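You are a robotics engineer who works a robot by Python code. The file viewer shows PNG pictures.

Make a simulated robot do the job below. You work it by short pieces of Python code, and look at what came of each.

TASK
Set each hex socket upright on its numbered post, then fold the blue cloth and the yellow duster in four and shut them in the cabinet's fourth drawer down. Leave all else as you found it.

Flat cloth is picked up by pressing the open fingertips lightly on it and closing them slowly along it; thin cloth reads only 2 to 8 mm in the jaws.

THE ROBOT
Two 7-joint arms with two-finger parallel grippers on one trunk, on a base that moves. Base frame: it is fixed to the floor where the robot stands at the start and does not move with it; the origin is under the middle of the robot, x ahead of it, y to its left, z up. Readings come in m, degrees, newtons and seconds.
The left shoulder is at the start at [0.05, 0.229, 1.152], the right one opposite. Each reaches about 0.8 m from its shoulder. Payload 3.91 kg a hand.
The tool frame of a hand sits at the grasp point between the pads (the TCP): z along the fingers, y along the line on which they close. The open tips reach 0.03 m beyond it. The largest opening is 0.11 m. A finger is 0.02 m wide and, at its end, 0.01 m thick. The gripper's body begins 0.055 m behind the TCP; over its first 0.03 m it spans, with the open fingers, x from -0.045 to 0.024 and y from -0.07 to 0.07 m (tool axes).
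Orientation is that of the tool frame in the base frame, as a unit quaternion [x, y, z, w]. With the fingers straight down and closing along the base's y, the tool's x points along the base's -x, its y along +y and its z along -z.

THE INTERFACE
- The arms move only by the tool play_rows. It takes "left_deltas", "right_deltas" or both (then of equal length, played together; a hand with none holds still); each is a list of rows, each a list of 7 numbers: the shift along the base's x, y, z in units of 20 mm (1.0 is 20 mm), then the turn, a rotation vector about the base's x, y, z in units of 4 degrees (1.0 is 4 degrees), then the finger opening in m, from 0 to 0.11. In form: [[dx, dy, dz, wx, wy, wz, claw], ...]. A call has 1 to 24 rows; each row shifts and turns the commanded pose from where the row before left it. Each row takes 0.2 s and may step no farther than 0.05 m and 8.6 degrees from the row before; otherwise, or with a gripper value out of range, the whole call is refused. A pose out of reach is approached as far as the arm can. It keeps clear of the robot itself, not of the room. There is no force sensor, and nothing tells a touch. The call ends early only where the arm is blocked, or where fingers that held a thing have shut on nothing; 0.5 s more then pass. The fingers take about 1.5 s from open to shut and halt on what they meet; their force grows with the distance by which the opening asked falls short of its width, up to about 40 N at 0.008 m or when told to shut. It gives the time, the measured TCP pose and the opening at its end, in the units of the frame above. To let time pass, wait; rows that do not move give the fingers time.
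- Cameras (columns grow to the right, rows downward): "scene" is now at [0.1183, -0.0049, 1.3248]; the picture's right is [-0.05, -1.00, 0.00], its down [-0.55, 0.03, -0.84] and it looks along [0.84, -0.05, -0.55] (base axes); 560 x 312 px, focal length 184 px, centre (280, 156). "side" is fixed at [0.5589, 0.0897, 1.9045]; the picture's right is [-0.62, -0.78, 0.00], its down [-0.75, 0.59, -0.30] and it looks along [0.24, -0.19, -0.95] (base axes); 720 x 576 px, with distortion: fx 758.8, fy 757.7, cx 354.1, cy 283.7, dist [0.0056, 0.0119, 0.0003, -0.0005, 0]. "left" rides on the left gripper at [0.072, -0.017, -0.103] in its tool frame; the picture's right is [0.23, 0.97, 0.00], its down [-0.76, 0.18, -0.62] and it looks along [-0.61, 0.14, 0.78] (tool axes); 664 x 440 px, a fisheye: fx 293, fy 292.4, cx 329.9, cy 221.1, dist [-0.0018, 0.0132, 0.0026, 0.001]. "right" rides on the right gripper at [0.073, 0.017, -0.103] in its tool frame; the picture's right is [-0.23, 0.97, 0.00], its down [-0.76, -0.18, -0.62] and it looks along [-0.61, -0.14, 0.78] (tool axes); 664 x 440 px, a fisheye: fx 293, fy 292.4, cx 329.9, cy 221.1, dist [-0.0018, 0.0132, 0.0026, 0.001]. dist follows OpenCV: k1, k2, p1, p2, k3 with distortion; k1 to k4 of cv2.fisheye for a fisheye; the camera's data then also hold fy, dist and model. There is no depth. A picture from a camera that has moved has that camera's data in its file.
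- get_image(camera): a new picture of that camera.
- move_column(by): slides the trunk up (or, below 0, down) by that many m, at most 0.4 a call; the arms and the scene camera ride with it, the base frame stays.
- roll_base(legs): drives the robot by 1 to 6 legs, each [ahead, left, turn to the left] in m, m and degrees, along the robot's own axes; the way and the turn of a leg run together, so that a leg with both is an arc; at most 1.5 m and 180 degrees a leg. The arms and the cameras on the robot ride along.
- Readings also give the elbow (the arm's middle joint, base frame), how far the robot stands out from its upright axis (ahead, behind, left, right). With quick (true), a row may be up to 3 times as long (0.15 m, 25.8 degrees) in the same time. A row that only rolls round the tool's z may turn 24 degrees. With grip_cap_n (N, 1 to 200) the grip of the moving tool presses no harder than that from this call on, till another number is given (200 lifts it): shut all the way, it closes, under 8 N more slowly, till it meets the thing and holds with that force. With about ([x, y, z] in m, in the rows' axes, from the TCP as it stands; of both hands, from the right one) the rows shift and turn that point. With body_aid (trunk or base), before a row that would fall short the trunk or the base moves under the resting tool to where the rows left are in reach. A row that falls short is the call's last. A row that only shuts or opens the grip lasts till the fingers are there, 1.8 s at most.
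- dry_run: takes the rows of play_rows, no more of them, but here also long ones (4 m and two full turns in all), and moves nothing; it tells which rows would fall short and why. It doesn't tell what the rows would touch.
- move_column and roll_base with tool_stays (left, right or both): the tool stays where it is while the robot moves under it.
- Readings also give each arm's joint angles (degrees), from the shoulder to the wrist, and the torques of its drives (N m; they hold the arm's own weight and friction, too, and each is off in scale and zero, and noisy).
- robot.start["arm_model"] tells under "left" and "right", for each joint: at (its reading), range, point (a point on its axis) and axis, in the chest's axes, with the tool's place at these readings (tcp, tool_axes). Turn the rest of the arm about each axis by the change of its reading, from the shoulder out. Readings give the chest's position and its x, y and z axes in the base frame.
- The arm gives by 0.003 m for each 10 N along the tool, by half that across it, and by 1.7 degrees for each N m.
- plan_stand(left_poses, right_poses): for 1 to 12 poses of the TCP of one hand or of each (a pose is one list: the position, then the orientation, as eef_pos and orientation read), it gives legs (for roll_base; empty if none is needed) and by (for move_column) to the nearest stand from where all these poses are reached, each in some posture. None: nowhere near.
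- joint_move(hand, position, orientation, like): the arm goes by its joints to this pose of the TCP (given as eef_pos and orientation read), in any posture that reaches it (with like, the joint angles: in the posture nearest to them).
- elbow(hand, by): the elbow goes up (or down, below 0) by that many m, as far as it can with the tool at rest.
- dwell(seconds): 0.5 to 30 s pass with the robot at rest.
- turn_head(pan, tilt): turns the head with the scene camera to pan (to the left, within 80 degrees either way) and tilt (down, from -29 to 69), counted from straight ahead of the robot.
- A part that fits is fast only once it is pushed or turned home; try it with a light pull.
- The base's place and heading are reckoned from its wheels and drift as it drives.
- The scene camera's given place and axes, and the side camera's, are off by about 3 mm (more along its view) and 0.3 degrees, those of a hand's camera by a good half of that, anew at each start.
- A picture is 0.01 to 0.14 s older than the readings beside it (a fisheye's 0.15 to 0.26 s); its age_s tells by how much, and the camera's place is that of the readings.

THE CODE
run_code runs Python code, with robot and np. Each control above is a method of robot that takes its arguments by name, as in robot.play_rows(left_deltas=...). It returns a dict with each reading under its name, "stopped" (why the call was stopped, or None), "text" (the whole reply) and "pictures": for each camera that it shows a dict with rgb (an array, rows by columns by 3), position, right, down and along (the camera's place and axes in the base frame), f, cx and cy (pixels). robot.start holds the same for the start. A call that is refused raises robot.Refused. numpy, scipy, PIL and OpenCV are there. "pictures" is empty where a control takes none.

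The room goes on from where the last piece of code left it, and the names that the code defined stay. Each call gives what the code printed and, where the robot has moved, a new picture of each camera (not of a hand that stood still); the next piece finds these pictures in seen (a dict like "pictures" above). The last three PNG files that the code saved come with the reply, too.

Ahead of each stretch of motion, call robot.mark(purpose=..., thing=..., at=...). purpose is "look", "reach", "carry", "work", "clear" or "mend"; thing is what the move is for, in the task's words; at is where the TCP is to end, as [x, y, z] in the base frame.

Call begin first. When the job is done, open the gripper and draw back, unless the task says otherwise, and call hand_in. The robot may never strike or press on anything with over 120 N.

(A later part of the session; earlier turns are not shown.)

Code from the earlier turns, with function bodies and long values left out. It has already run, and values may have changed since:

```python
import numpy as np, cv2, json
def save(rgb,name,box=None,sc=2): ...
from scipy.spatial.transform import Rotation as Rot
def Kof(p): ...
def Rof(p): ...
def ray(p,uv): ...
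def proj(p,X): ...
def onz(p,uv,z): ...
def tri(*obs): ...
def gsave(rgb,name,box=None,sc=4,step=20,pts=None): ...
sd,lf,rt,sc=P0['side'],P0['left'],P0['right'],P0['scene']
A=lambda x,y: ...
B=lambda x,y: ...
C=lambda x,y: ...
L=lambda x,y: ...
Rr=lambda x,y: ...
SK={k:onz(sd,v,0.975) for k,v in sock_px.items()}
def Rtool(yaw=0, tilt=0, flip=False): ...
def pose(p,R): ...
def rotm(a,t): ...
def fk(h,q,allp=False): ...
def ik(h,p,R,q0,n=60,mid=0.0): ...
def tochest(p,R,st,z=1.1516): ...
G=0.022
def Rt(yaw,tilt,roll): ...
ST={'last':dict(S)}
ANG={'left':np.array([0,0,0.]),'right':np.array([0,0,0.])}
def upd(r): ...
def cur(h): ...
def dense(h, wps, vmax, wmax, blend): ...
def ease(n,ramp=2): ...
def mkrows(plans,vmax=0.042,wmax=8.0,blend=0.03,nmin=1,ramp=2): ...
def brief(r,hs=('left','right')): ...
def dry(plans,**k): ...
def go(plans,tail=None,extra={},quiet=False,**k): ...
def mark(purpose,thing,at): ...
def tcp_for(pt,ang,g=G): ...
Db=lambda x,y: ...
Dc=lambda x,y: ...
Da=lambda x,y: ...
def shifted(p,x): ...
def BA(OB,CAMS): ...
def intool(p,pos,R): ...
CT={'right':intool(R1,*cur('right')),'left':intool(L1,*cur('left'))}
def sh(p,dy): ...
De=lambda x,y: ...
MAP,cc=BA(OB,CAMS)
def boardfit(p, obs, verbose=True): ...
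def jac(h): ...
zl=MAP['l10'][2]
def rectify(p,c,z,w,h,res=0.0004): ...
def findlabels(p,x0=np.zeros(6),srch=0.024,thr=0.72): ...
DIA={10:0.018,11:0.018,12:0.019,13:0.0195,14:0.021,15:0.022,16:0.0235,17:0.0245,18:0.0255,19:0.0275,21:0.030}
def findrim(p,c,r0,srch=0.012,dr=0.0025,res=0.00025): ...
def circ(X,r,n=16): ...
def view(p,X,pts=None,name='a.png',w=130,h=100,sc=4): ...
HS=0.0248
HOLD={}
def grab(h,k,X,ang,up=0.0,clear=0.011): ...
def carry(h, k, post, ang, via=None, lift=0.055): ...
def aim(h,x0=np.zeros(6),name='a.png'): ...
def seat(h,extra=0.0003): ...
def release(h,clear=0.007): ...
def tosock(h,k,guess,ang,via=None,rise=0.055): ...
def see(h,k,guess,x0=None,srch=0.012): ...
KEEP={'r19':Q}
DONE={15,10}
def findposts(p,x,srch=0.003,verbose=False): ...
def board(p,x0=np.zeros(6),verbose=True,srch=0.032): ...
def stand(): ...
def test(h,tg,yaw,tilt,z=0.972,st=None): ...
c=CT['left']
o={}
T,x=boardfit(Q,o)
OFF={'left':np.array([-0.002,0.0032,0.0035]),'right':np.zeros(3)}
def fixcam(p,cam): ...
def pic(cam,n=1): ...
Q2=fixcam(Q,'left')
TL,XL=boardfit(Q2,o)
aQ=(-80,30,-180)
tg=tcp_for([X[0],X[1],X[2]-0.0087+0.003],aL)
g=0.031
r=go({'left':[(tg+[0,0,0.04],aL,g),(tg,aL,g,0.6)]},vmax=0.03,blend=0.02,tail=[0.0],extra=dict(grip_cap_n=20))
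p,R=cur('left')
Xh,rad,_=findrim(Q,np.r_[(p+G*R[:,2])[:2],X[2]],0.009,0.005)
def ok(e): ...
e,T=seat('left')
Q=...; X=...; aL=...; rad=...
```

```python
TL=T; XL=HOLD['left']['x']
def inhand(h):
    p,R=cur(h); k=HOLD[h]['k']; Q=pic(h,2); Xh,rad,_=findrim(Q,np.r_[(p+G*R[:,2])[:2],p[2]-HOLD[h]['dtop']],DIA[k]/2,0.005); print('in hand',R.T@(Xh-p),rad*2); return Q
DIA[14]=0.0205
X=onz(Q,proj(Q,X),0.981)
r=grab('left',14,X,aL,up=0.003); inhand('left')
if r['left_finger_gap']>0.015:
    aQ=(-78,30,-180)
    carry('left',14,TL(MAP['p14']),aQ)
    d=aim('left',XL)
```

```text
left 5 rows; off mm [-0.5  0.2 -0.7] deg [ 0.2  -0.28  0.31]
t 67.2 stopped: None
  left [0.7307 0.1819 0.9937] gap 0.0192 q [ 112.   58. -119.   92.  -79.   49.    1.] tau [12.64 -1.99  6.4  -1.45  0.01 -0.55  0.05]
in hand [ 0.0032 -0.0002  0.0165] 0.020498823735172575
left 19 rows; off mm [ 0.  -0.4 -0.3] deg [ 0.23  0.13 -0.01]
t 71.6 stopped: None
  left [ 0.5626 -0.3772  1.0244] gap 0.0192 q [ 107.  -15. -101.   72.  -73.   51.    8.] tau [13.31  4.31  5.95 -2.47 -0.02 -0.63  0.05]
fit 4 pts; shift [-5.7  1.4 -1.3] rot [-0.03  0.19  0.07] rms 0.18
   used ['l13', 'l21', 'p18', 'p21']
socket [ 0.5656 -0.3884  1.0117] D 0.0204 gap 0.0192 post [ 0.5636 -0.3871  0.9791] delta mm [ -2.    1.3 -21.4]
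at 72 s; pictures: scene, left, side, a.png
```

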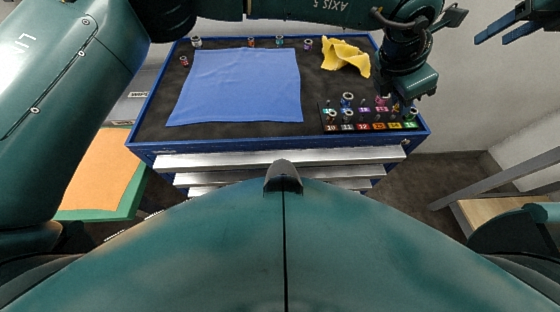

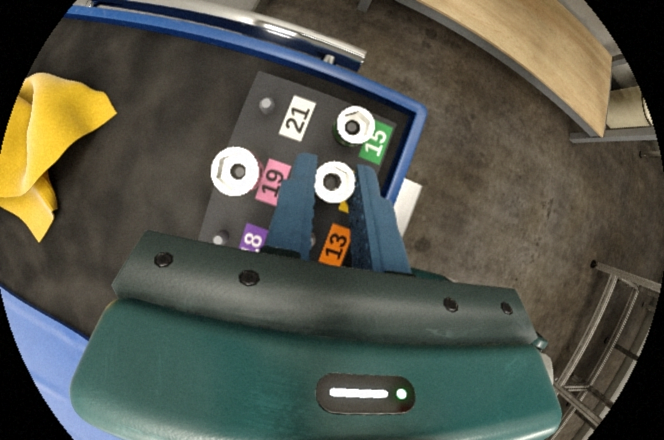

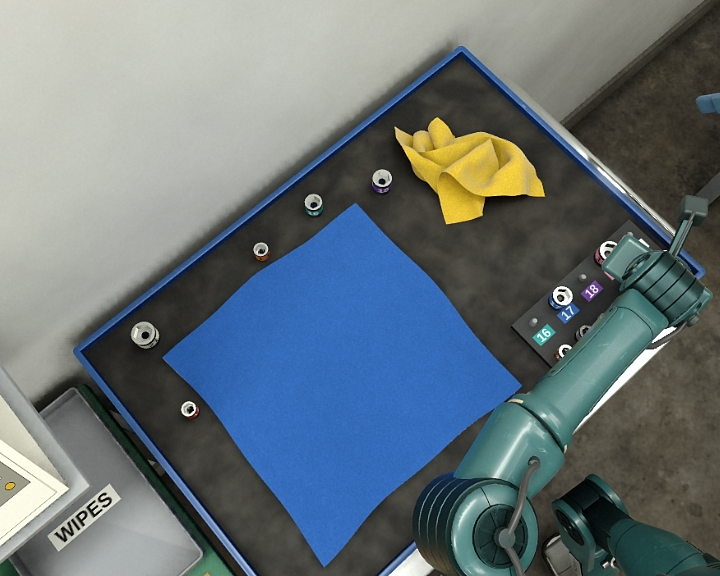

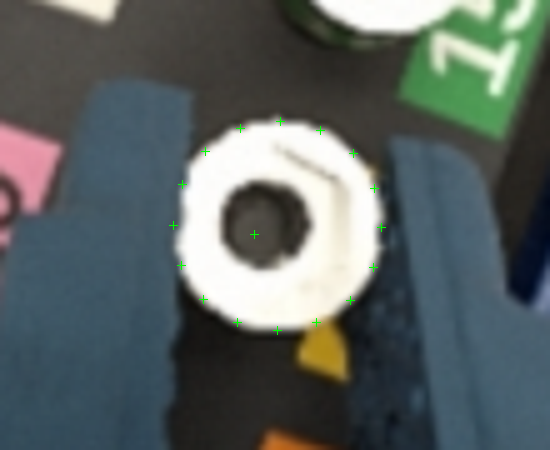

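```python
HOLD['left']['d'][:2]+=[0.0003,-0.0003]
e,T=seat('left')
if ok(e):
    DONE.add(14); release('left')
    aL=(-28,30,-180); gs=MAP['s12']+[0.006,0.001,0.0004]
    tosock('left',12,gs,aL)
    X,rad,Q=see('left',12,gs); KEEP['l12']=Q
```

```text
t 73.4 stopped: None
  left [ 0.5613 -0.3757  1.0039] gap 0.0192 q [ 106.  -15. -104.   74.  -74.   48.    9.] tau [11.44  3.64  5.14 -2.59  0.06 -0.35 -0.04]
short by mm [0.4 0.5 1.2] ext force ~ [-1.3  2.7  4.5]
fit 4 pts; shift [-6.8  1.3 -1.3] rot [0.07 0.06 0.25] rms 0.21
   used ['l19', 'l21', 'p14', 'p21']
socket base minus post foot mm [0.2 0.  0.9] D 0.0204
left 19 rows; off mm [-0.9  0.7  0.6] deg [-0.32  0.09 -0.25]
t 78.2 stopped: None
  left [0.7798 0.1702 1.0357] gap 0.036 q [ 111.   48. -115.   78.  -72.   55.   -3.] tau [14.47 -1.29  5.93 -1.85  0.   -0.62  0.06]
socket 12 [0.7895 0.1642 0.981 ] D 0.0185 score 2.6269436
at 78 s; pictures: scene, left, side, b.png, a.png
```

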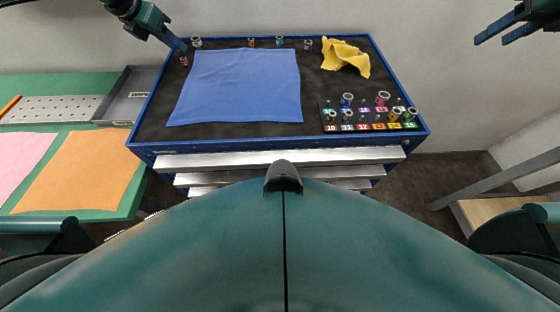

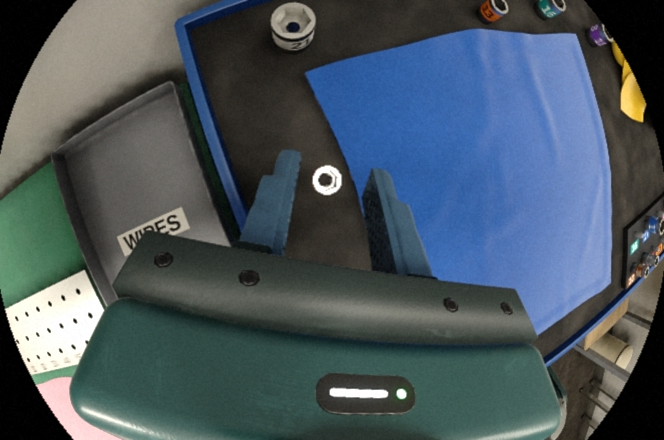

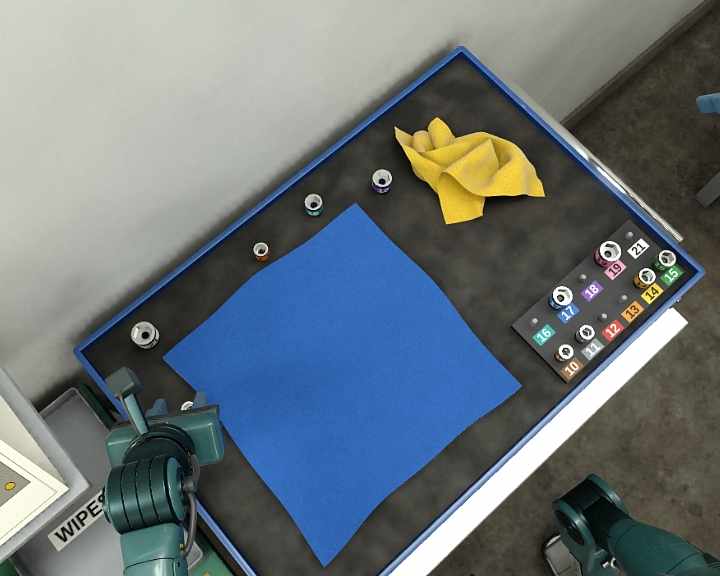

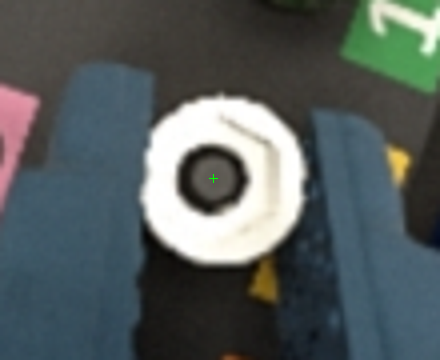

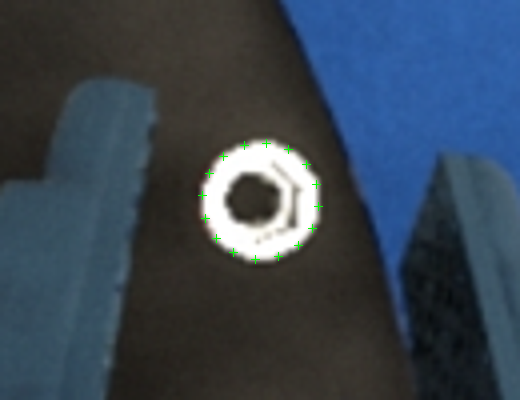

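```python
DIA[12]=0.0183
POFF=np.array([0.0062,-0.0003,0.001])
r=grab('left',12,X,aL,up=0.0035); inhand('left')
if r['left_finger_gap']>0.013:
    aQ=(-80,30,-180)
    carry('left',12,MAP['p12']+POFF,aQ)
    d=aim('left',XL)
```

```text
left 5 rows; off mm [1.1 0.  0.6] deg [ 0.24 -0.02  0.28]
t 80.5 stopped: None
  left [0.7809 0.1694 0.9955] gap 0.0164 q [ 108.   48. -116.   79.  -75.   50.   -2.] tau [14.31 -1.13  6.17 -1.89  0.07 -0.54  0.  ]
in hand [0.0014 0.0001 0.0176] 0.01827245028450339
left 18 rows; off mm [-0.2 -0.5 -0.7] deg [-0.12 -0.04 -0.08]
t 84.7 stopped: None
  left [ 0.558  -0.3016  1.0255] gap 0.0164 q [ 110.   -1. -104.   90.  -74.   47.    8.] tau [12.94  3.19  6.35 -2.69  0.01 -0.51  0.01]
fit 8 pts; shift [-7.2  1.2 -0.5] rot [ 0.12  0.07 -0.07] rms 0.22
   used ['l11', 'l13', 'l17', 'l18', 'l19', 'l21', 'p13', 'p18']
socket [ 0.5606 -0.3123  1.011 ] D 0.0182 gap 0.0164 post [ 0.5612 -0.3133  0.9784] delta mm [  0.7  -0.9 -21.4]
at 85 s; pictures: scene, left, side, a.png
```

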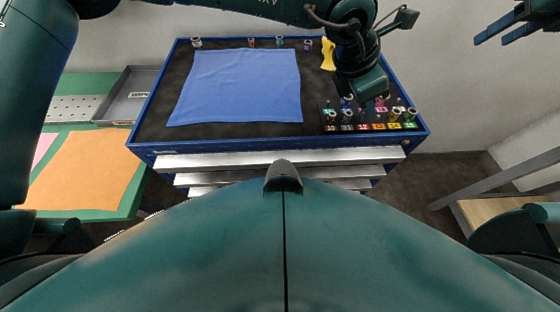

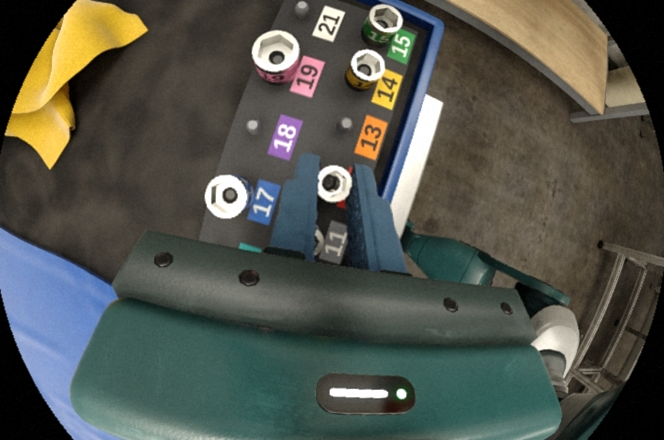

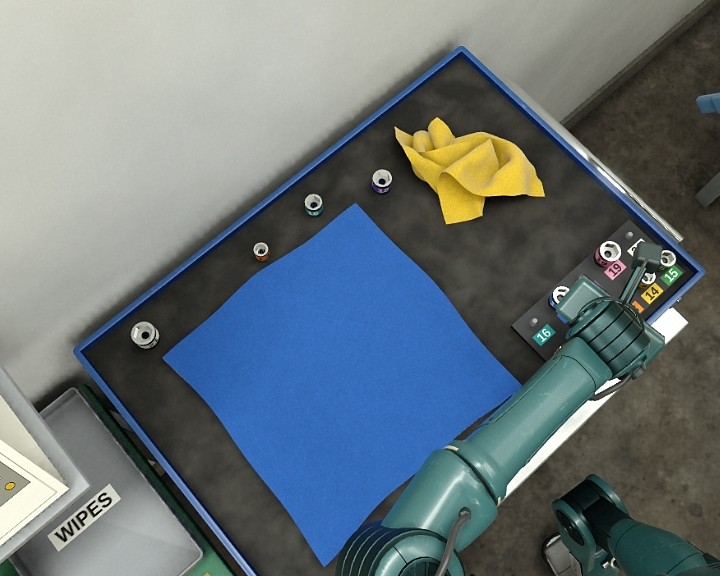

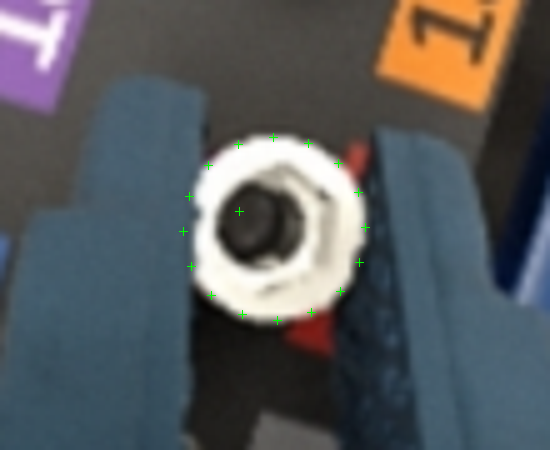

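```python
e,T=seat('left')
print('shelf corner',tri((sd,(77,495)),(sc,(188.5,99.5))))
if ok(e):
    DONE.add(12)
    a21=(-5,40,-180); gs=MAP['s21']+[0.005,0.001,0.0004]
    p,R=cur('left'); hv=tcp_for(gs+[0,0,0.035],a21); hp=tcp_for(MAP['p21']+POFF+[0,0,0.024],(-76,40,-180))
    dry({'left':[(p+[0,0,0.055],ANG['left'].copy(),None),(hv+[0,0,0.015],a21,None),(hv-[0,0,0.045],a21,None),(hv+[0,0,0.015],a21,None),(hp+[0,0,0.03],(-76,40,-180),None),(hp-[0,0,0.022],None,None)]},blend=0)
```

```text
t 86.3 stopped: None
  left [ 0.5586 -0.303   1.0053] gap 0.0164 q [ 108.   -2. -106.   90.  -76.   45.    9.] tau [11.26  2.69  4.77 -1.79  0.   -0.36  0.05]
short by mm [-0.1 -0.5  1.5] ext force ~ [ 0.5 -0.2  4.3]
fit 6 pts; shift [-7.   1.6 -0.7] rot [ 0.09  0.03 -0.1 ] rms 0.2
   used ['l13', 'l17', 'l18', 'l19', 'p13', 'p18']
socket base minus post foot mm [ 0.1 -0.4  1. ] D 0.0182
shelf corner (array([0.7479, 0.2732, 1.1489]), array([0.0075, 0.0075]))
36 rows; every row is in reach
at 86 s; pictures: scene, left, side, b.png
```

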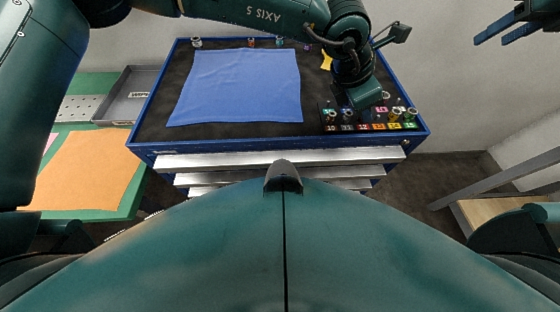

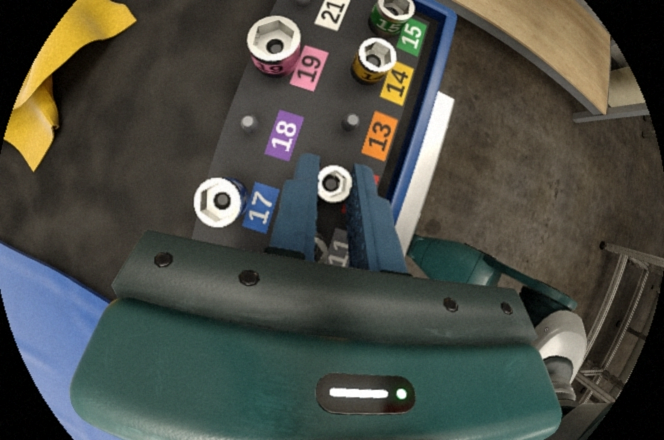

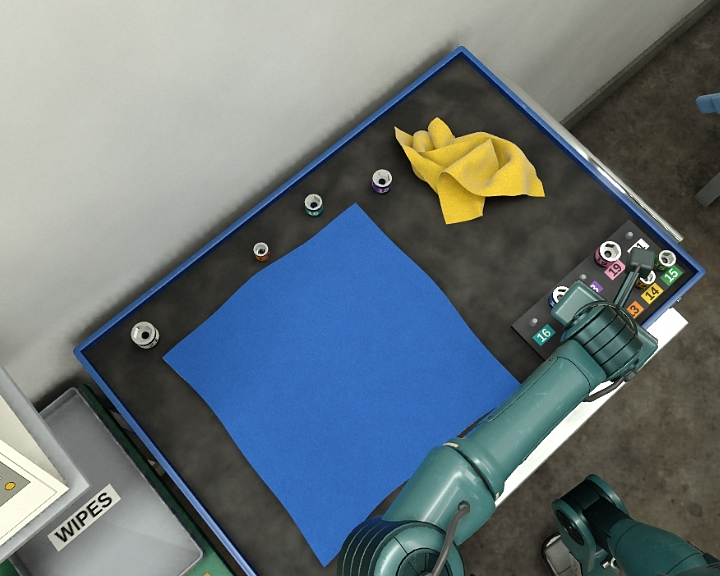

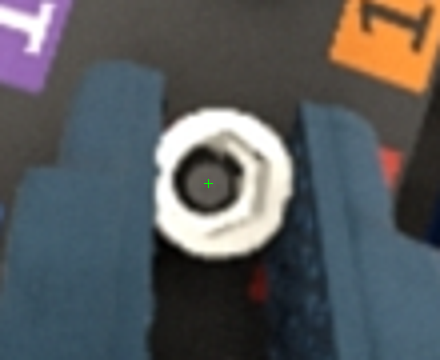

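```python
release('left')
a21=(2,40,-180)
tosock('left',21,gs,a21)
X,rad,Q=see('left',21,gs); KEEP['l21']=Q; print(ST['last']['left_elbow'])
```

```text
left 18 rows; off mm [-0.3  1.   0.1] deg [-0.16  0.37 -0.23]
t 91.1 stopped: None
  left [0.887  0.1549 1.033 ] gap 0.0483 q [ 107.   29. -122.   56.  -85.   44.   33.] tau [16.91 -0.97  4.71 -3.45 -0.17 -0.57  0.  ]
socket 21 [0.9011 0.1538 0.981 ] D 0.0306 score 2.6056828
[0.482, 0.2409, 1.2239]
at 91 s; pictures: scene, left, side, a.png
```

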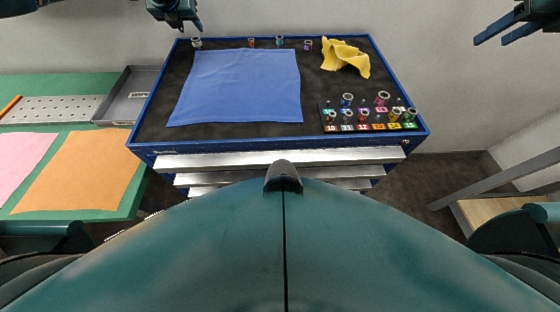

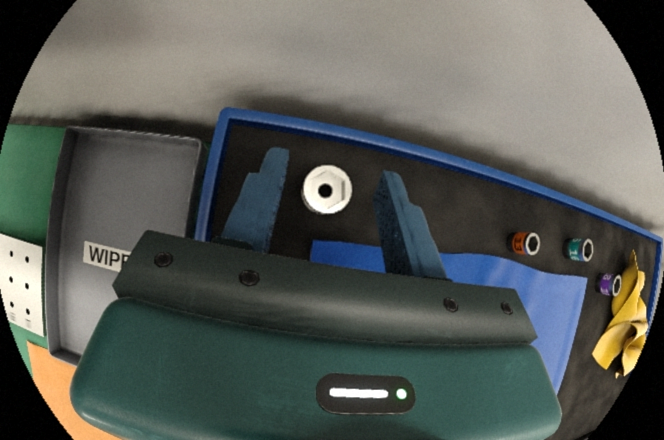

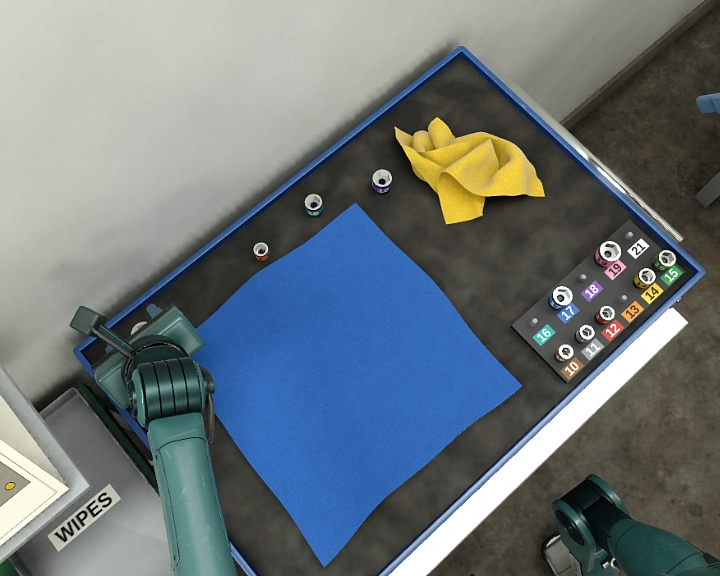

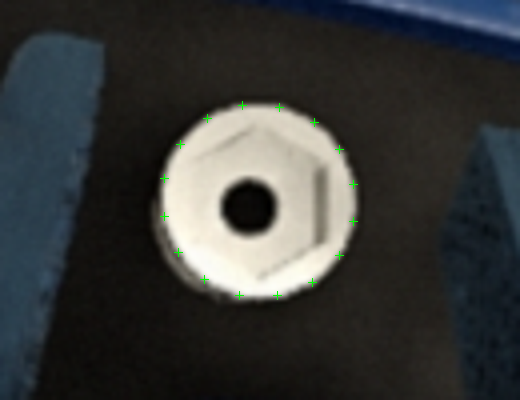

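```python
DIA[21]=0.0305
r=grab('left',21,X,a21,up=0.002); inhand('left')
if r['left_finger_gap']>0.025:
    aQ=(-78,40,-180)
    carry('left',21,MAP['p21']+POFF,aQ)
    d=aim('left',XL)
```

```text
left 5 rows; off mm [-0.3 -0.2 -0.2] deg [ 0.01 -0.13  0.32]
t 93.3 stopped: None
  left [0.8867 0.1531 0.991 ] gap 0.0287 q [ 104.   28. -124.   57.  -89.   40.   38.] tau [16.91 -0.61  4.8  -3.67 -0.16 -0.53 -0.03]
in hand [ 0.0043 -0.0001  0.0167] 0.03073574823476323
left 20 rows; off mm [-0.2  0.3 -0.2] deg [ 0.01 -0.    0.09]
t 97.9 stopped: None
  left [ 0.6153 -0.4019  1.0215] gap 0.0283 q [ 99. -16. -99.  62. -75.  44.  -2.] tau [14.06  3.04  6.13 -2.11  0.11 -0.8   0.01]
Traceback (most recent call last):
  File "code25", line 20, in board
    o=findlabels(p,x,0.006,0.8); o.update(findposts(p,x)); T,x=boardfit(p,o,verbose and it==1)
                                                               ~~~~~~~~^^^^^^^^^^^^^^^^^^^^^^^
  File "code16", line 17, in boardfit
    s=least_squares(f,np.zeros(6),loss='soft_l1',x_scale=0.001); x=s.x
  File "code16", line 16, in <lambda>
    f=lambda x:np.r_[((proj(shifted(p,x),X)-U)/0.4).ravel(),x[:3]/0.03,x[3:5]/np.radians(0.4),x[5]/np.radians(2)]
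                       ~~~~^^^^^^^^^^^^^^^^
  File "code2", line 32, in proj
    return uv[0] if one else uv
           ~~^^^
IndexError: index 0 is out of bounds for axis 0 with size 0
at 98 s; pictures: scene, left, side
```

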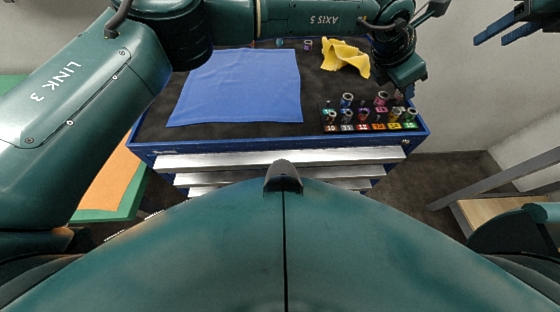

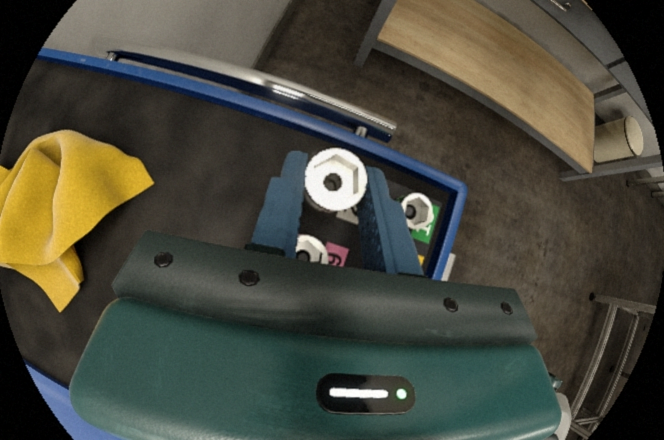

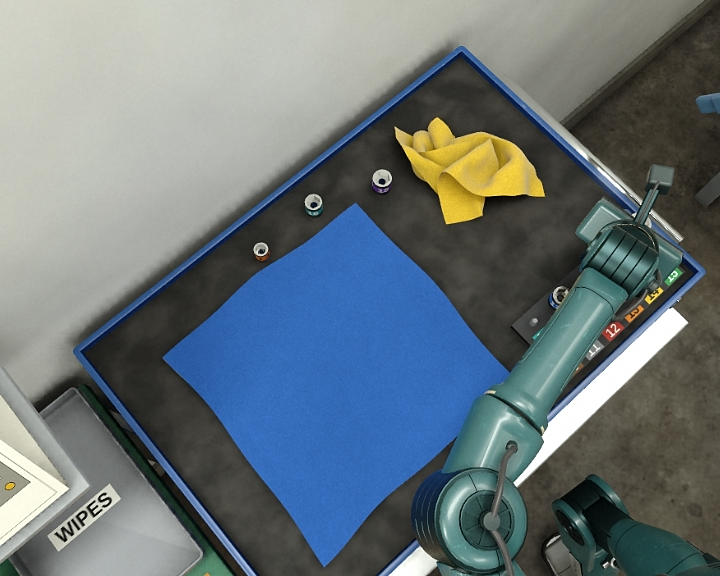

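```python
h='left'; Q=pic(h,5); p,R=cur(h)
X,rad,scv=findrim(Q,np.r_[(p+G*R[:,2])[:2],p[2]-HOLD[h]['dtop']],DIA[21]/2,0.005); print('held',X,rad*2)
for k in (15,19):
    g=np.r_[(MAP['p%d'%k]+POFF)[:2],zl+0.001+HS]; Y,rr,s_=findrim(Q,g,DIA[k]/2,0.005); print(k,Y,rr*2,s_,'offset from map',(Y-MAP['p%d'%k])[:2])
post=MAP['p21']+POFF
print('guess px',proj(Q,post),'axis px',proj(Q,np.r_[X[:2],post[2]]))
gsave(Q['rgb'],'a.png',(280,135,450,270),7,step=10,pts=[proj(Q,post)])
```

```text
held [ 0.6184 -0.417   1.0115] 0.030794711234857112
15 [ 0.5644 -0.4237  0.9901] 0.021830725856685627 1.9188673 offset from map [ 0.0053 -0.0009]
19 [ 0.6155 -0.3744  0.9901] 0.024055279757460236 0.93293786 offset from map [ 0.0055 -0.0027]
guess px [326.3819 188.2323] axis px [327.0121 186.8211]
at 98 s; pictures: a.png
```

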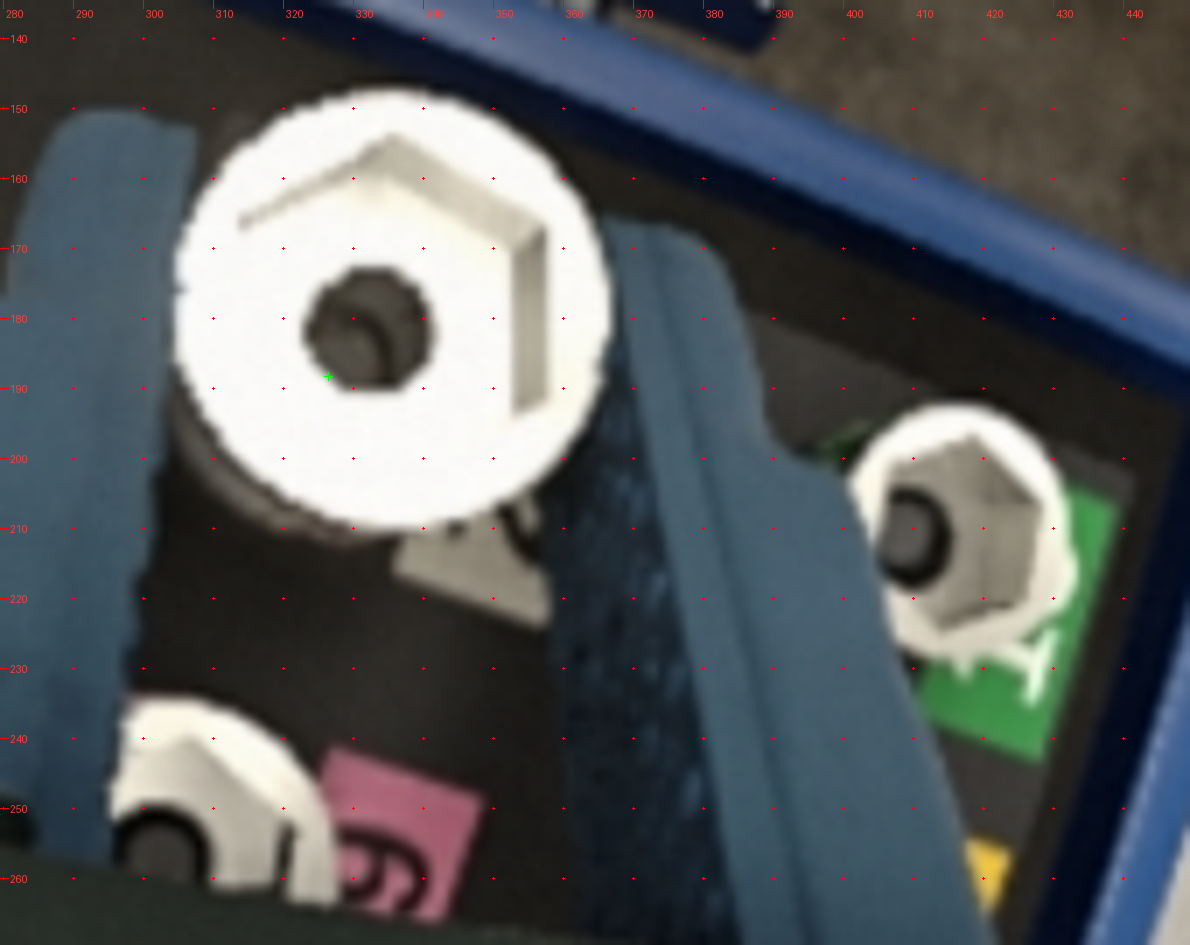

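```python
a15=onz(Q,(409,211),0.9792)-MAP['p15']; a19=onz(Q,(301,257),0.9792)-MAP['p19']; a21_=onz(Q,(327,186.5),0.9792)-MAP['p21']
print(a15,a19,a21_)
T,x=boardfit(Q,{'p15':(409,211),'p19':(301,257),'p21':(327,186.5)})
post=T(MAP['p21']); d=np.r_[post[:2]-X[:2],(zl+0.0015)-(X[2]-HS)]; print(post,d)
HOLD['left'].update(d=d,x=x)
_board=board
def board(p,x0=np.zeros(6),verbose=True,srch=0.032):
    try: return _board(p,x0,verbose,srch)
    except IndexError:
        print('no features; keeping last fit'); Rm=Rot.from_rotvec(x0[3:]).as_matrix(); o=np.array(p['position'])
        return (lambda Y:Rm.T@(np.array(Y)-o-x0[:3])+o),x0
if np.linalg.norm(d[:2])<0.002: e,T=seat('left')
```

```text
[ 0.0057 -0.001   0.0013] [ 0.0069 -0.0009  0.0013] [ 0.0063 -0.0014  0.0013]
fit 3 pts; shift [-6.9  1.2 -3.1] rot [ 0.02 -0.04  0.63] rms 0.13
[ 0.6187 -0.4169  0.9811] [ 0.0003  0.0001 -0.0209]
t 99.8 stopped: None
  left [ 0.6147 -0.4023  1.0013] gap 0.0283 q [  97.  -16. -101.   62.  -76.   42.   -2.] tau [13.75  4.26  5.08 -2.8  -0.29 -0.54  0.02]
short by mm [-0.9 -0.5  1. ] ext force ~ [-1.9 -1.   1.6]
fit 1 pts; shift [-5.4  1.8  0.1] rot [ 0.    0.   -0.01] rms 0.0
   used ['p21']
socket base minus post foot mm [0.2 0.2 2.4] D 0.0308
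at 100 s; pictures: scene, left, side, b.png
```

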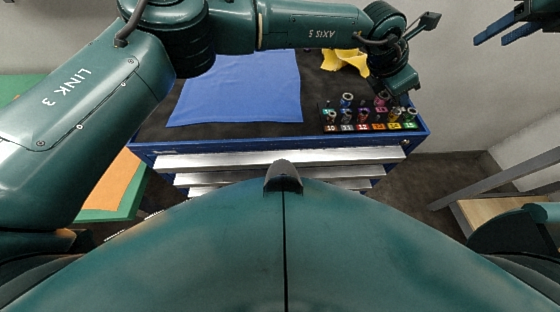

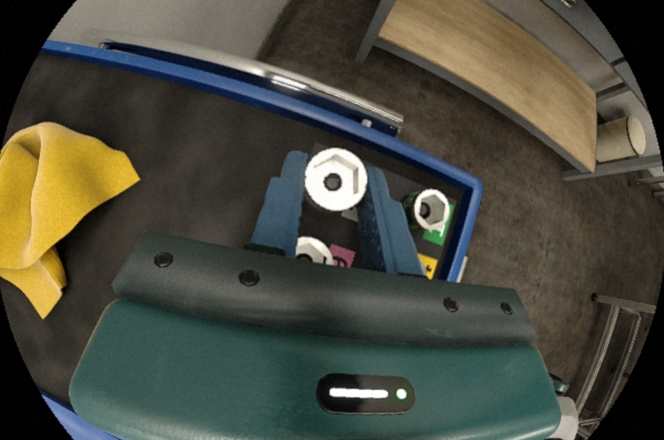

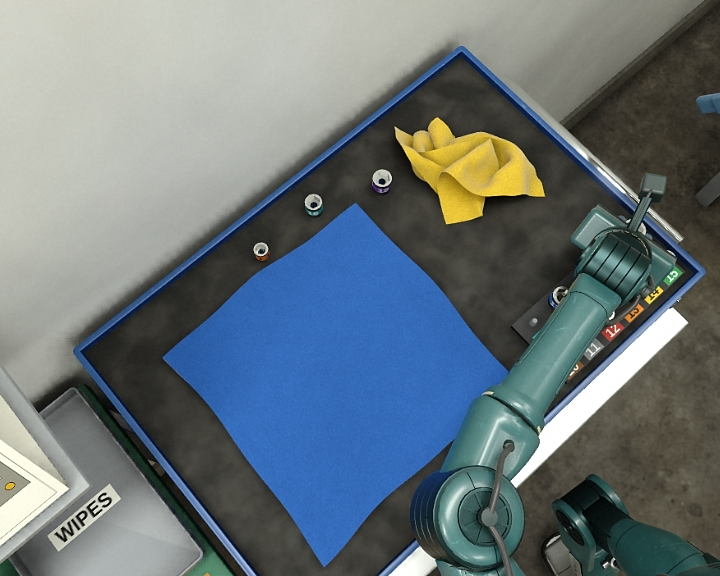

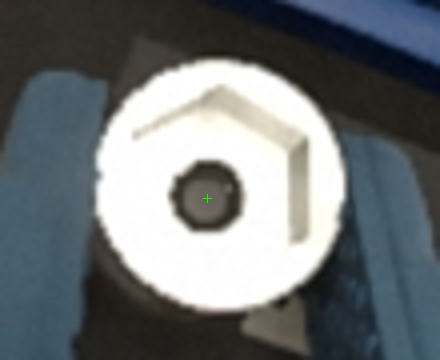

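```python
DONE.add(21); release('left',0.006)
a13=(-15,35,-180); gs=MAP['s13']+[0.004,0.001,0.0004]
tosock('left',13,gs,a13)
X,rad,Q=see('left',13,gs); KEEP['l13']=Q
```

```text
left 16 rows; off mm [-0.2 -0.6 -0.5] deg [ 0.21  0.11 -0.12]
t 103.9 stopped: None
  left [ 0.8864 -0.0234  1.0335] gap 0.0364 q [ 102.   10. -112.   44.  -78.   52.   20.] tau [18.41  1.56  3.91 -2.71 -0.13 -0.64  0.03]
socket 13 [ 0.9    -0.0261  0.981 ] D 0.0192 score 2.725685
at 104 s; pictures: scene, left, side, a.png
```

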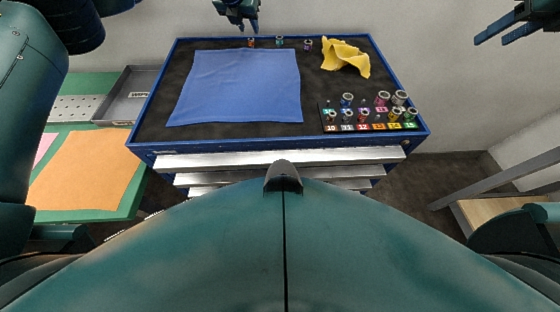

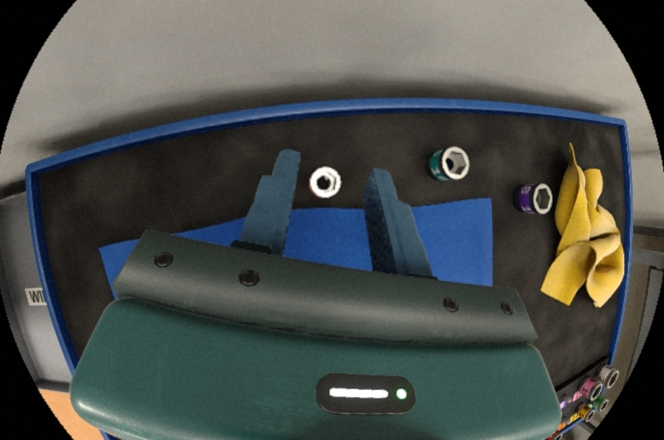

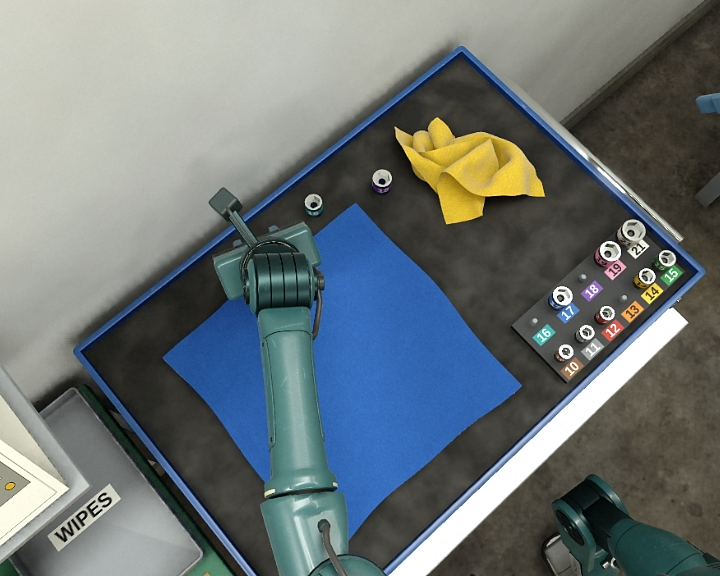

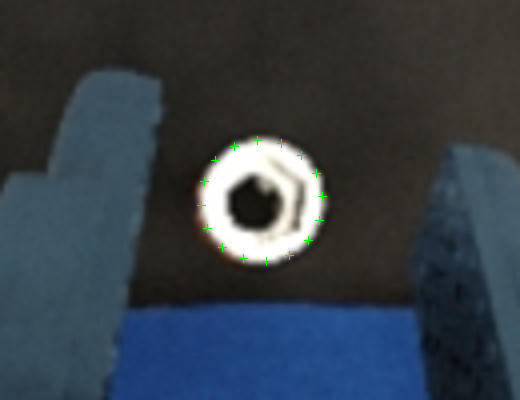

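```python
DIA[13]=0.019
r=grab('left',13,X,a13,up=0.002); inhand('left')
if r['left_finger_gap']>0.014:
    aQ=(-82,35,-180)
    carry('left',13,MAP['p13']+POFF,aQ)
    d=aim('left',XL)
```

```text
left 5 rows; off mm [-0.5 -0.2  1.3] deg [-0.05  0.04  0.28]
t 106.2 stopped: None
  left [ 0.8873 -0.0231  0.9936] gap 0.0171 q [  98.   10. -114.   44.  -80.   48.   22.] tau [16.81  1.7   3.32 -2.74 -0.08 -0.26  0.  ]
in hand [0.0027 0.     0.0172] 0.019206474641112737
left 16 rows; off mm [-0.3 -0.5 -1.1] deg [ 0.02 -0.25 -0.18]
t 109.8 stopped: None
  left [ 0.5597 -0.337   1.0232] gap 0.0171 q [ 106.   -4. -102.   86.  -76.   43.    6.] tau [12.88  2.64  6.4  -2.83  0.02 -0.55  0.01]
fit 4 pts; shift [-7.1  1.9  0.8] rot [0.09 0.03 0.13] rms 0.18
   used ['l18', 'l19', 'l21', 'p18']
socket [ 0.5621 -0.35    1.0106] D 0.0191 gap 0.0171 post [ 0.5627 -0.3508  0.9771] delta mm [  0.7  -0.8 -22.4]
at 110 s; pictures: scene, left, side, a.png
```

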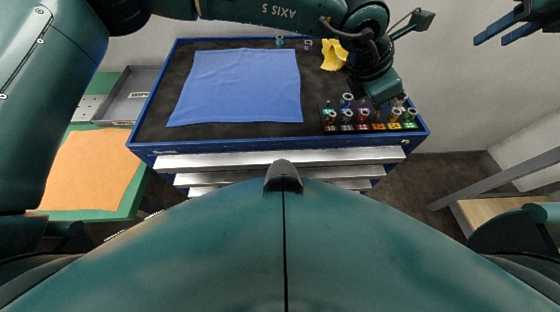

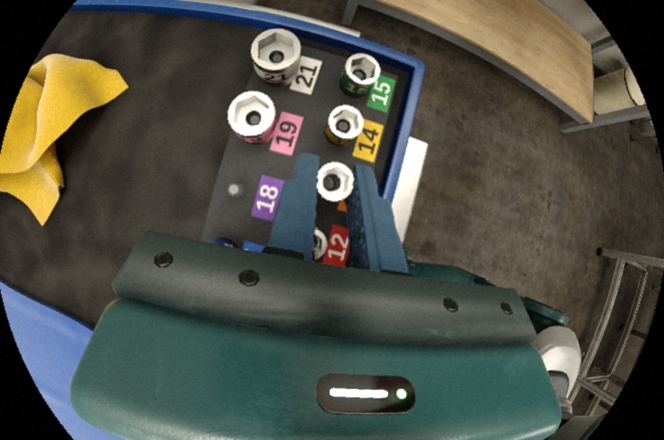

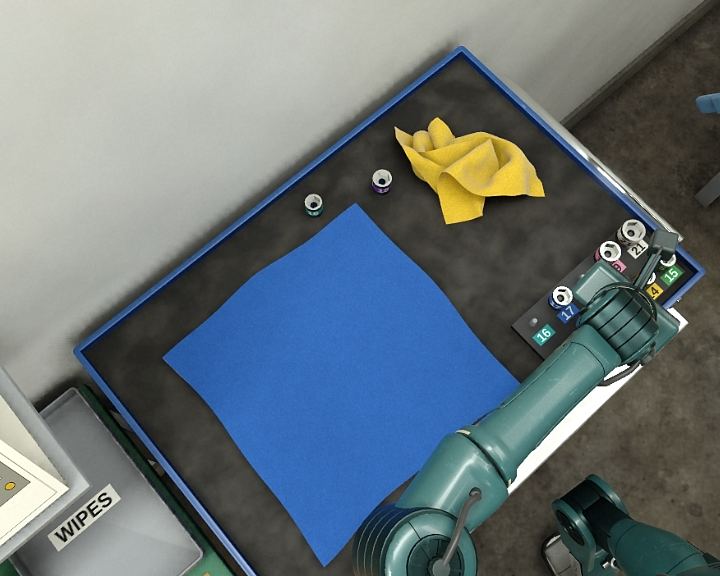

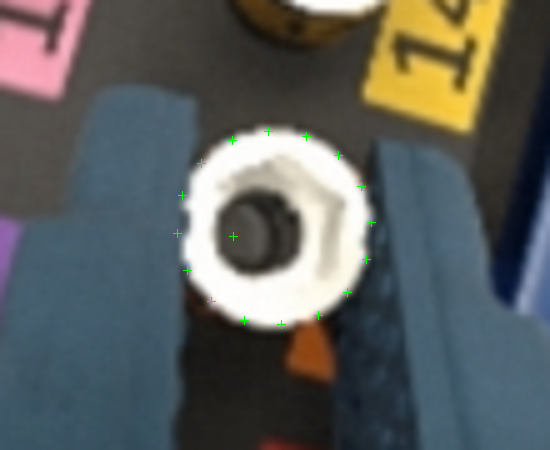

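```python
HOLD['left']['d'][2]+=0.001
e,T=seat('left')
if ok(e):
    DONE.add(13); release('left')
    a16=(-19,42,-180); gs=MAP['s16']+[0.003,0.002,0.002]
    tosock('left',16,gs,a16)
    X,rad,Q=see('left',16,gs); KEEP['l16']=Q
```

```text
t 111.5 stopped: None
  left [ 0.5602 -0.3377  1.0024] gap 0.0171 q [ 104.   -5. -104.   86.  -78.   41.    7.] tau [12.82  2.81  6.32 -2.24 -0.06 -0.71  0.01]
short by mm [-0.2  0.1  0.9] ext force ~ [ 1.  -1.4 -0.4]
fit 5 pts; shift [-7.2  2.3  0. ] rot [-0.19 -0.01 -0.06] rms 0.33
   used ['l18', 'l19', 'l21', 'p13', 'p18']
socket base minus post foot mm [-0.2 -0.4  0.8] D 0.0192
left 14 rows; off mm [ 0.6 -0.3 -0.2] deg [-0.02  0.06  0.12]
t 115.3 stopped: None
  left [ 0.8948 -0.1142  1.0338] gap 0.0409 q [  99.   -1. -112.   36.  -81.   45.   22.] tau [18.3   1.96  3.06 -2.73 -0.19 -0.75  0.06]
socket 16 [ 0.9084 -0.1208  0.9826] D 0.0231 score 2.6326241
at 115 s; pictures: scene, left, side, b.png, a.png
```

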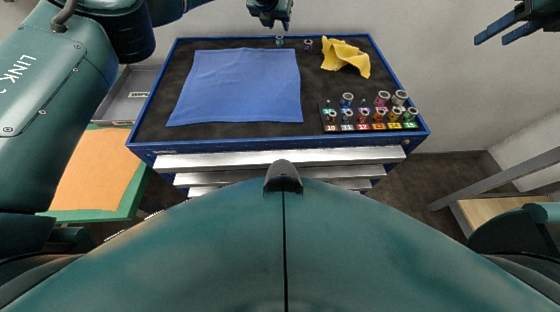

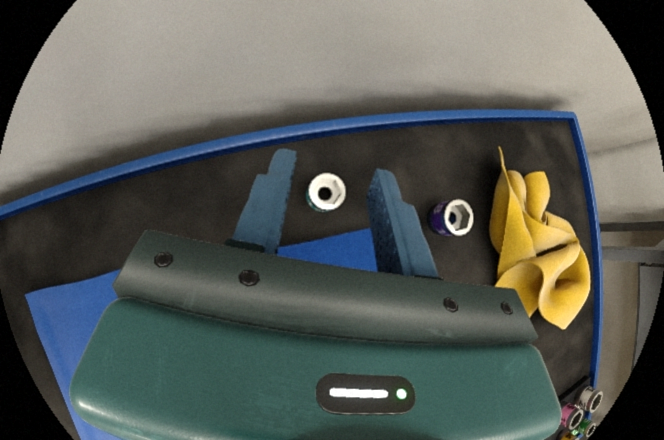

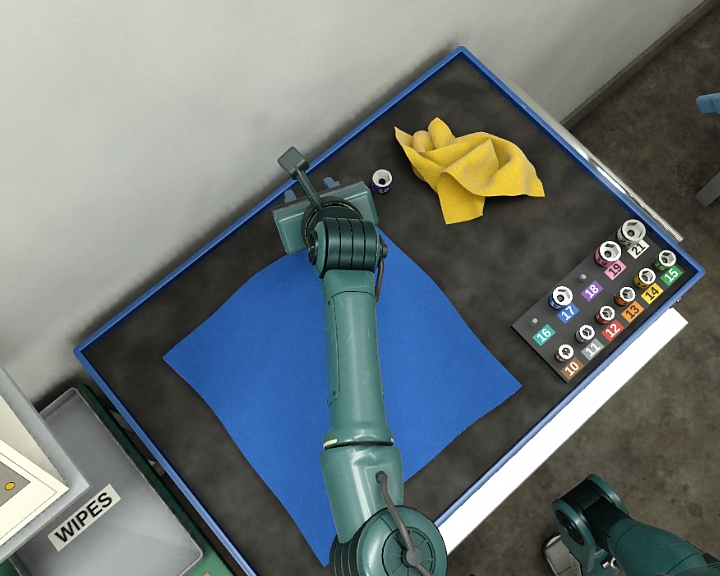

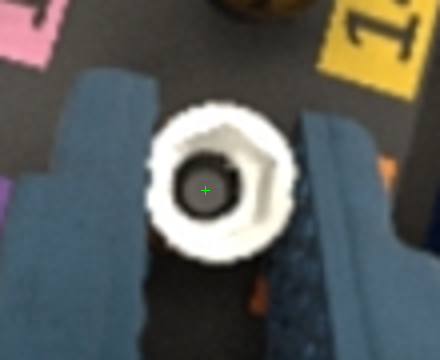

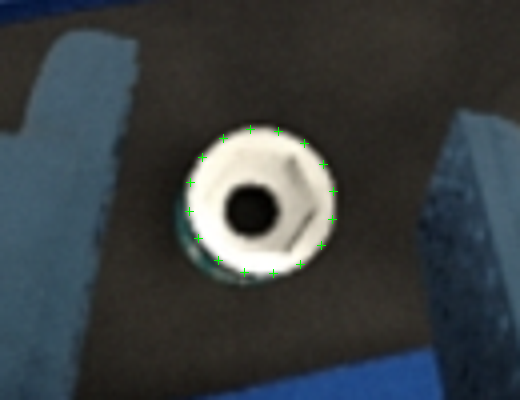

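```python
DIA[16]=0.0233
X=onz(Q,proj(Q,X),0.9815)
r=grab('left',16,X,a16,up=0.003); inhand('left')
if r['left_finger_gap']>0.018:
    aQ=(-72,42,-180)
    carry('left',16,MAP['p16']+POFF,aQ)
    d=aim('left',XL)
```

```text
left 5 rows; off mm [ 0.2 -0.  -1. ] deg [-0.1  -0.03 -0.02]
t 117.6 stopped: None
  left [ 0.8948 -0.1162  0.9911] gap 0.0217 q [  96.   -2. -114.   36.  -83.   41.   24.] tau [18.48  1.13  3.25 -2.99 -0.1  -0.65  0.02]
in hand [0.0045 0.0002 0.017 ] 0.023647925855882167
left 13 rows; off mm [-0.8  0.1  1. ] deg [-0.1   0.23  0.13]
t 120.5 stopped: None
  left [ 0.6045 -0.2259  1.0223] gap 0.0217 q [ 109.   17. -109.  102.  -86.   33.   16.] tau [13.63  1.64  6.53 -2.04 -0.12 -0.81  0.07]
fit 4 pts; shift [-8.1  1.5  4.6] rot [ 0.08 -0.02 -0.08] rms 0.08
   used ['l18', 'l19', 'l21', 'p18']
socket [ 0.6092 -0.2407  1.0127] D 0.0237 gap 0.0217 post [ 0.6117 -0.2414  0.9734] delta mm [  2.4  -0.7 -28.2]
at 121 s; pictures: scene, left, side, a.png
```

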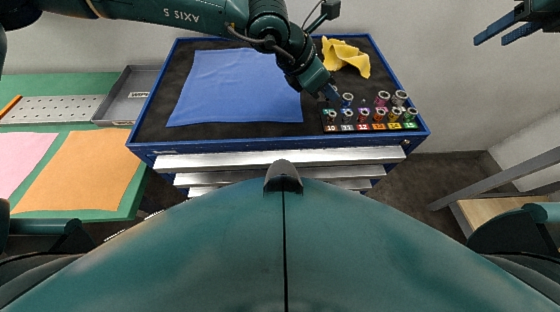

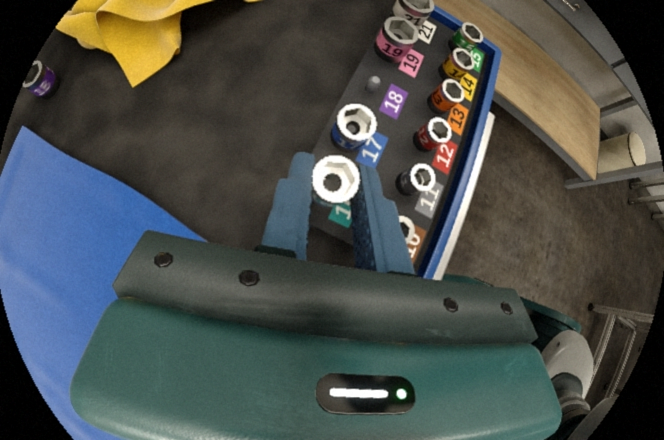

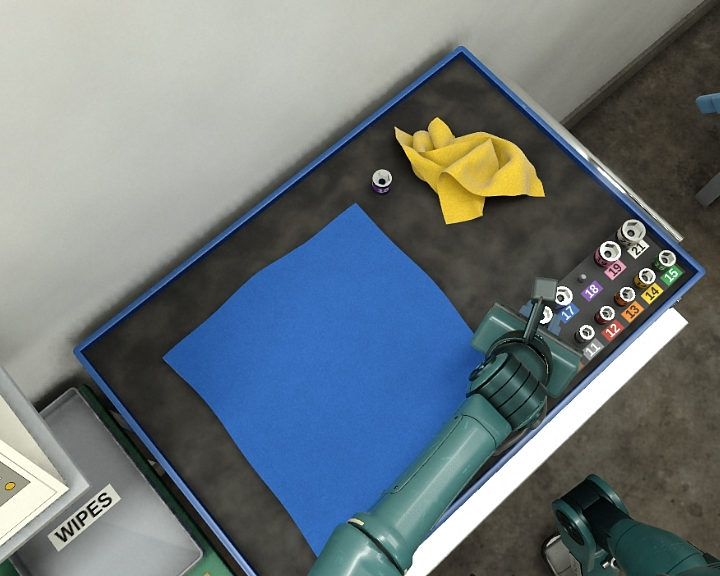

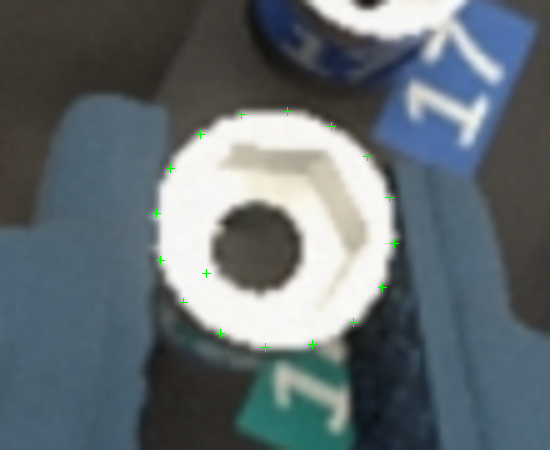

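```python
for k in SK: MAP['t%d'%k]=np.r_[MAP['p%d'%k][:2],zl+HS-0.0003]
def aim2(h,x0,extra={},name='a.png'):
    k=HOLD[h]['k']; Q=pic(h,4); p,R=cur(h); o=findlabels(Q,x0,0.01,0.8); o.update(findposts(Q,x0)); pc=shifted(Q,x0)
    for j in list(DONE)+[j for j in SK if j not in DONE and j!=k]:
        n=('t%d' if j in DONE else 's%d')%j; u=proj(pc,MAP[n])
        if not(20<u[0]<644 and 15<u[1]<260): continue
        Y,rr,s_=findrim(pc,MAP[n],DIA[j]/2,0.005,0.001)
        if s_>1.7 and abs(rr*2-DIA[j])<0.0012: o[n]=proj(pc,Y)
    o.update(extra); T,x=boardfit(Q,o); print(list(o))
    X,rad,scv=findrim(Q,np.r_[(p+G*R[:,2])[:2],p[2]-HOLD[h]['dtop']],DIA[k]/2,0.005)
    post=T(MAP['p%d'%k]); zb=T(np.r_[MAP['p%d'%k][:2],zl])[2]; d=np.r_[post[:2]-X[:2],zb-(X[2]-HS)]
    print('socket',X,'D',round(rad*2,4),'post',post,'delta mm',(d*1000).round(1))
    view(Q,X,circ(X,rad)+[post],name,110,90,5); HOLD[h].update(d=d,x=x,post=post); return d
d=aim2('left',XL)
```

```text
fit 7 pts; shift [-5.2  2.4  2.9] rot [-0.01  0.64 -0.34] rms 0.64
['l18', 't11', 't12', 't13', 't14', 't17', 't19']
socket [ 0.6093 -0.2407  1.0127] D 0.0237 post [ 0.6111 -0.2421  0.9749] delta mm [  1.8  -1.4 -26.6]
at 121 s; pictures: a.png
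```

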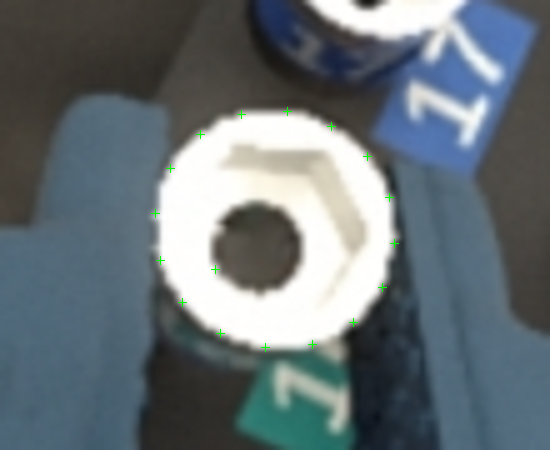

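```python
HOLD['left']['d']=np.array([0.002,-0.0011,-0.025])
e,T=seat('left')
d=aim2('left',HOLD['left']['x'],name='c.png')
```

```text
t 122.2 stopped: None
  left [ 0.6063 -0.2264  0.9993] gap 0.0217 q [ 106.   16. -111.  102.  -89.   30.   18.] tau [11.82  1.97  4.95 -1.58 -0.07 -0.44  0.04]
short by mm [-0.2  0.6  2.3] ext force ~ [ 0.3 -1.4  3.5]
fit 4 pts; shift [-7.4  1.9  1.9] rot [0.04 0.01 0.05] rms 0.04
   used ['l18', 'l19', 'l21', 'p18']
socket base minus post foot mm [0.2 0.2 2.5] D 0.0237
fit 10 pts; shift [-8.2  3.  -0.8] rot [-0.56 -0.34  0.  ] rms 0.68
['l18', 'l19', 'l21', 'p18', 't10', 't11', 't12', 't13', 't15', 't17']
socket [ 0.6112 -0.2416  0.9897] D 0.0237 post [ 0.611  -0.2412  0.9784] delta mm [-0.2  0.3 -0.1]
at 122 s; pictures: scene, left, side, b.png, c.png
```

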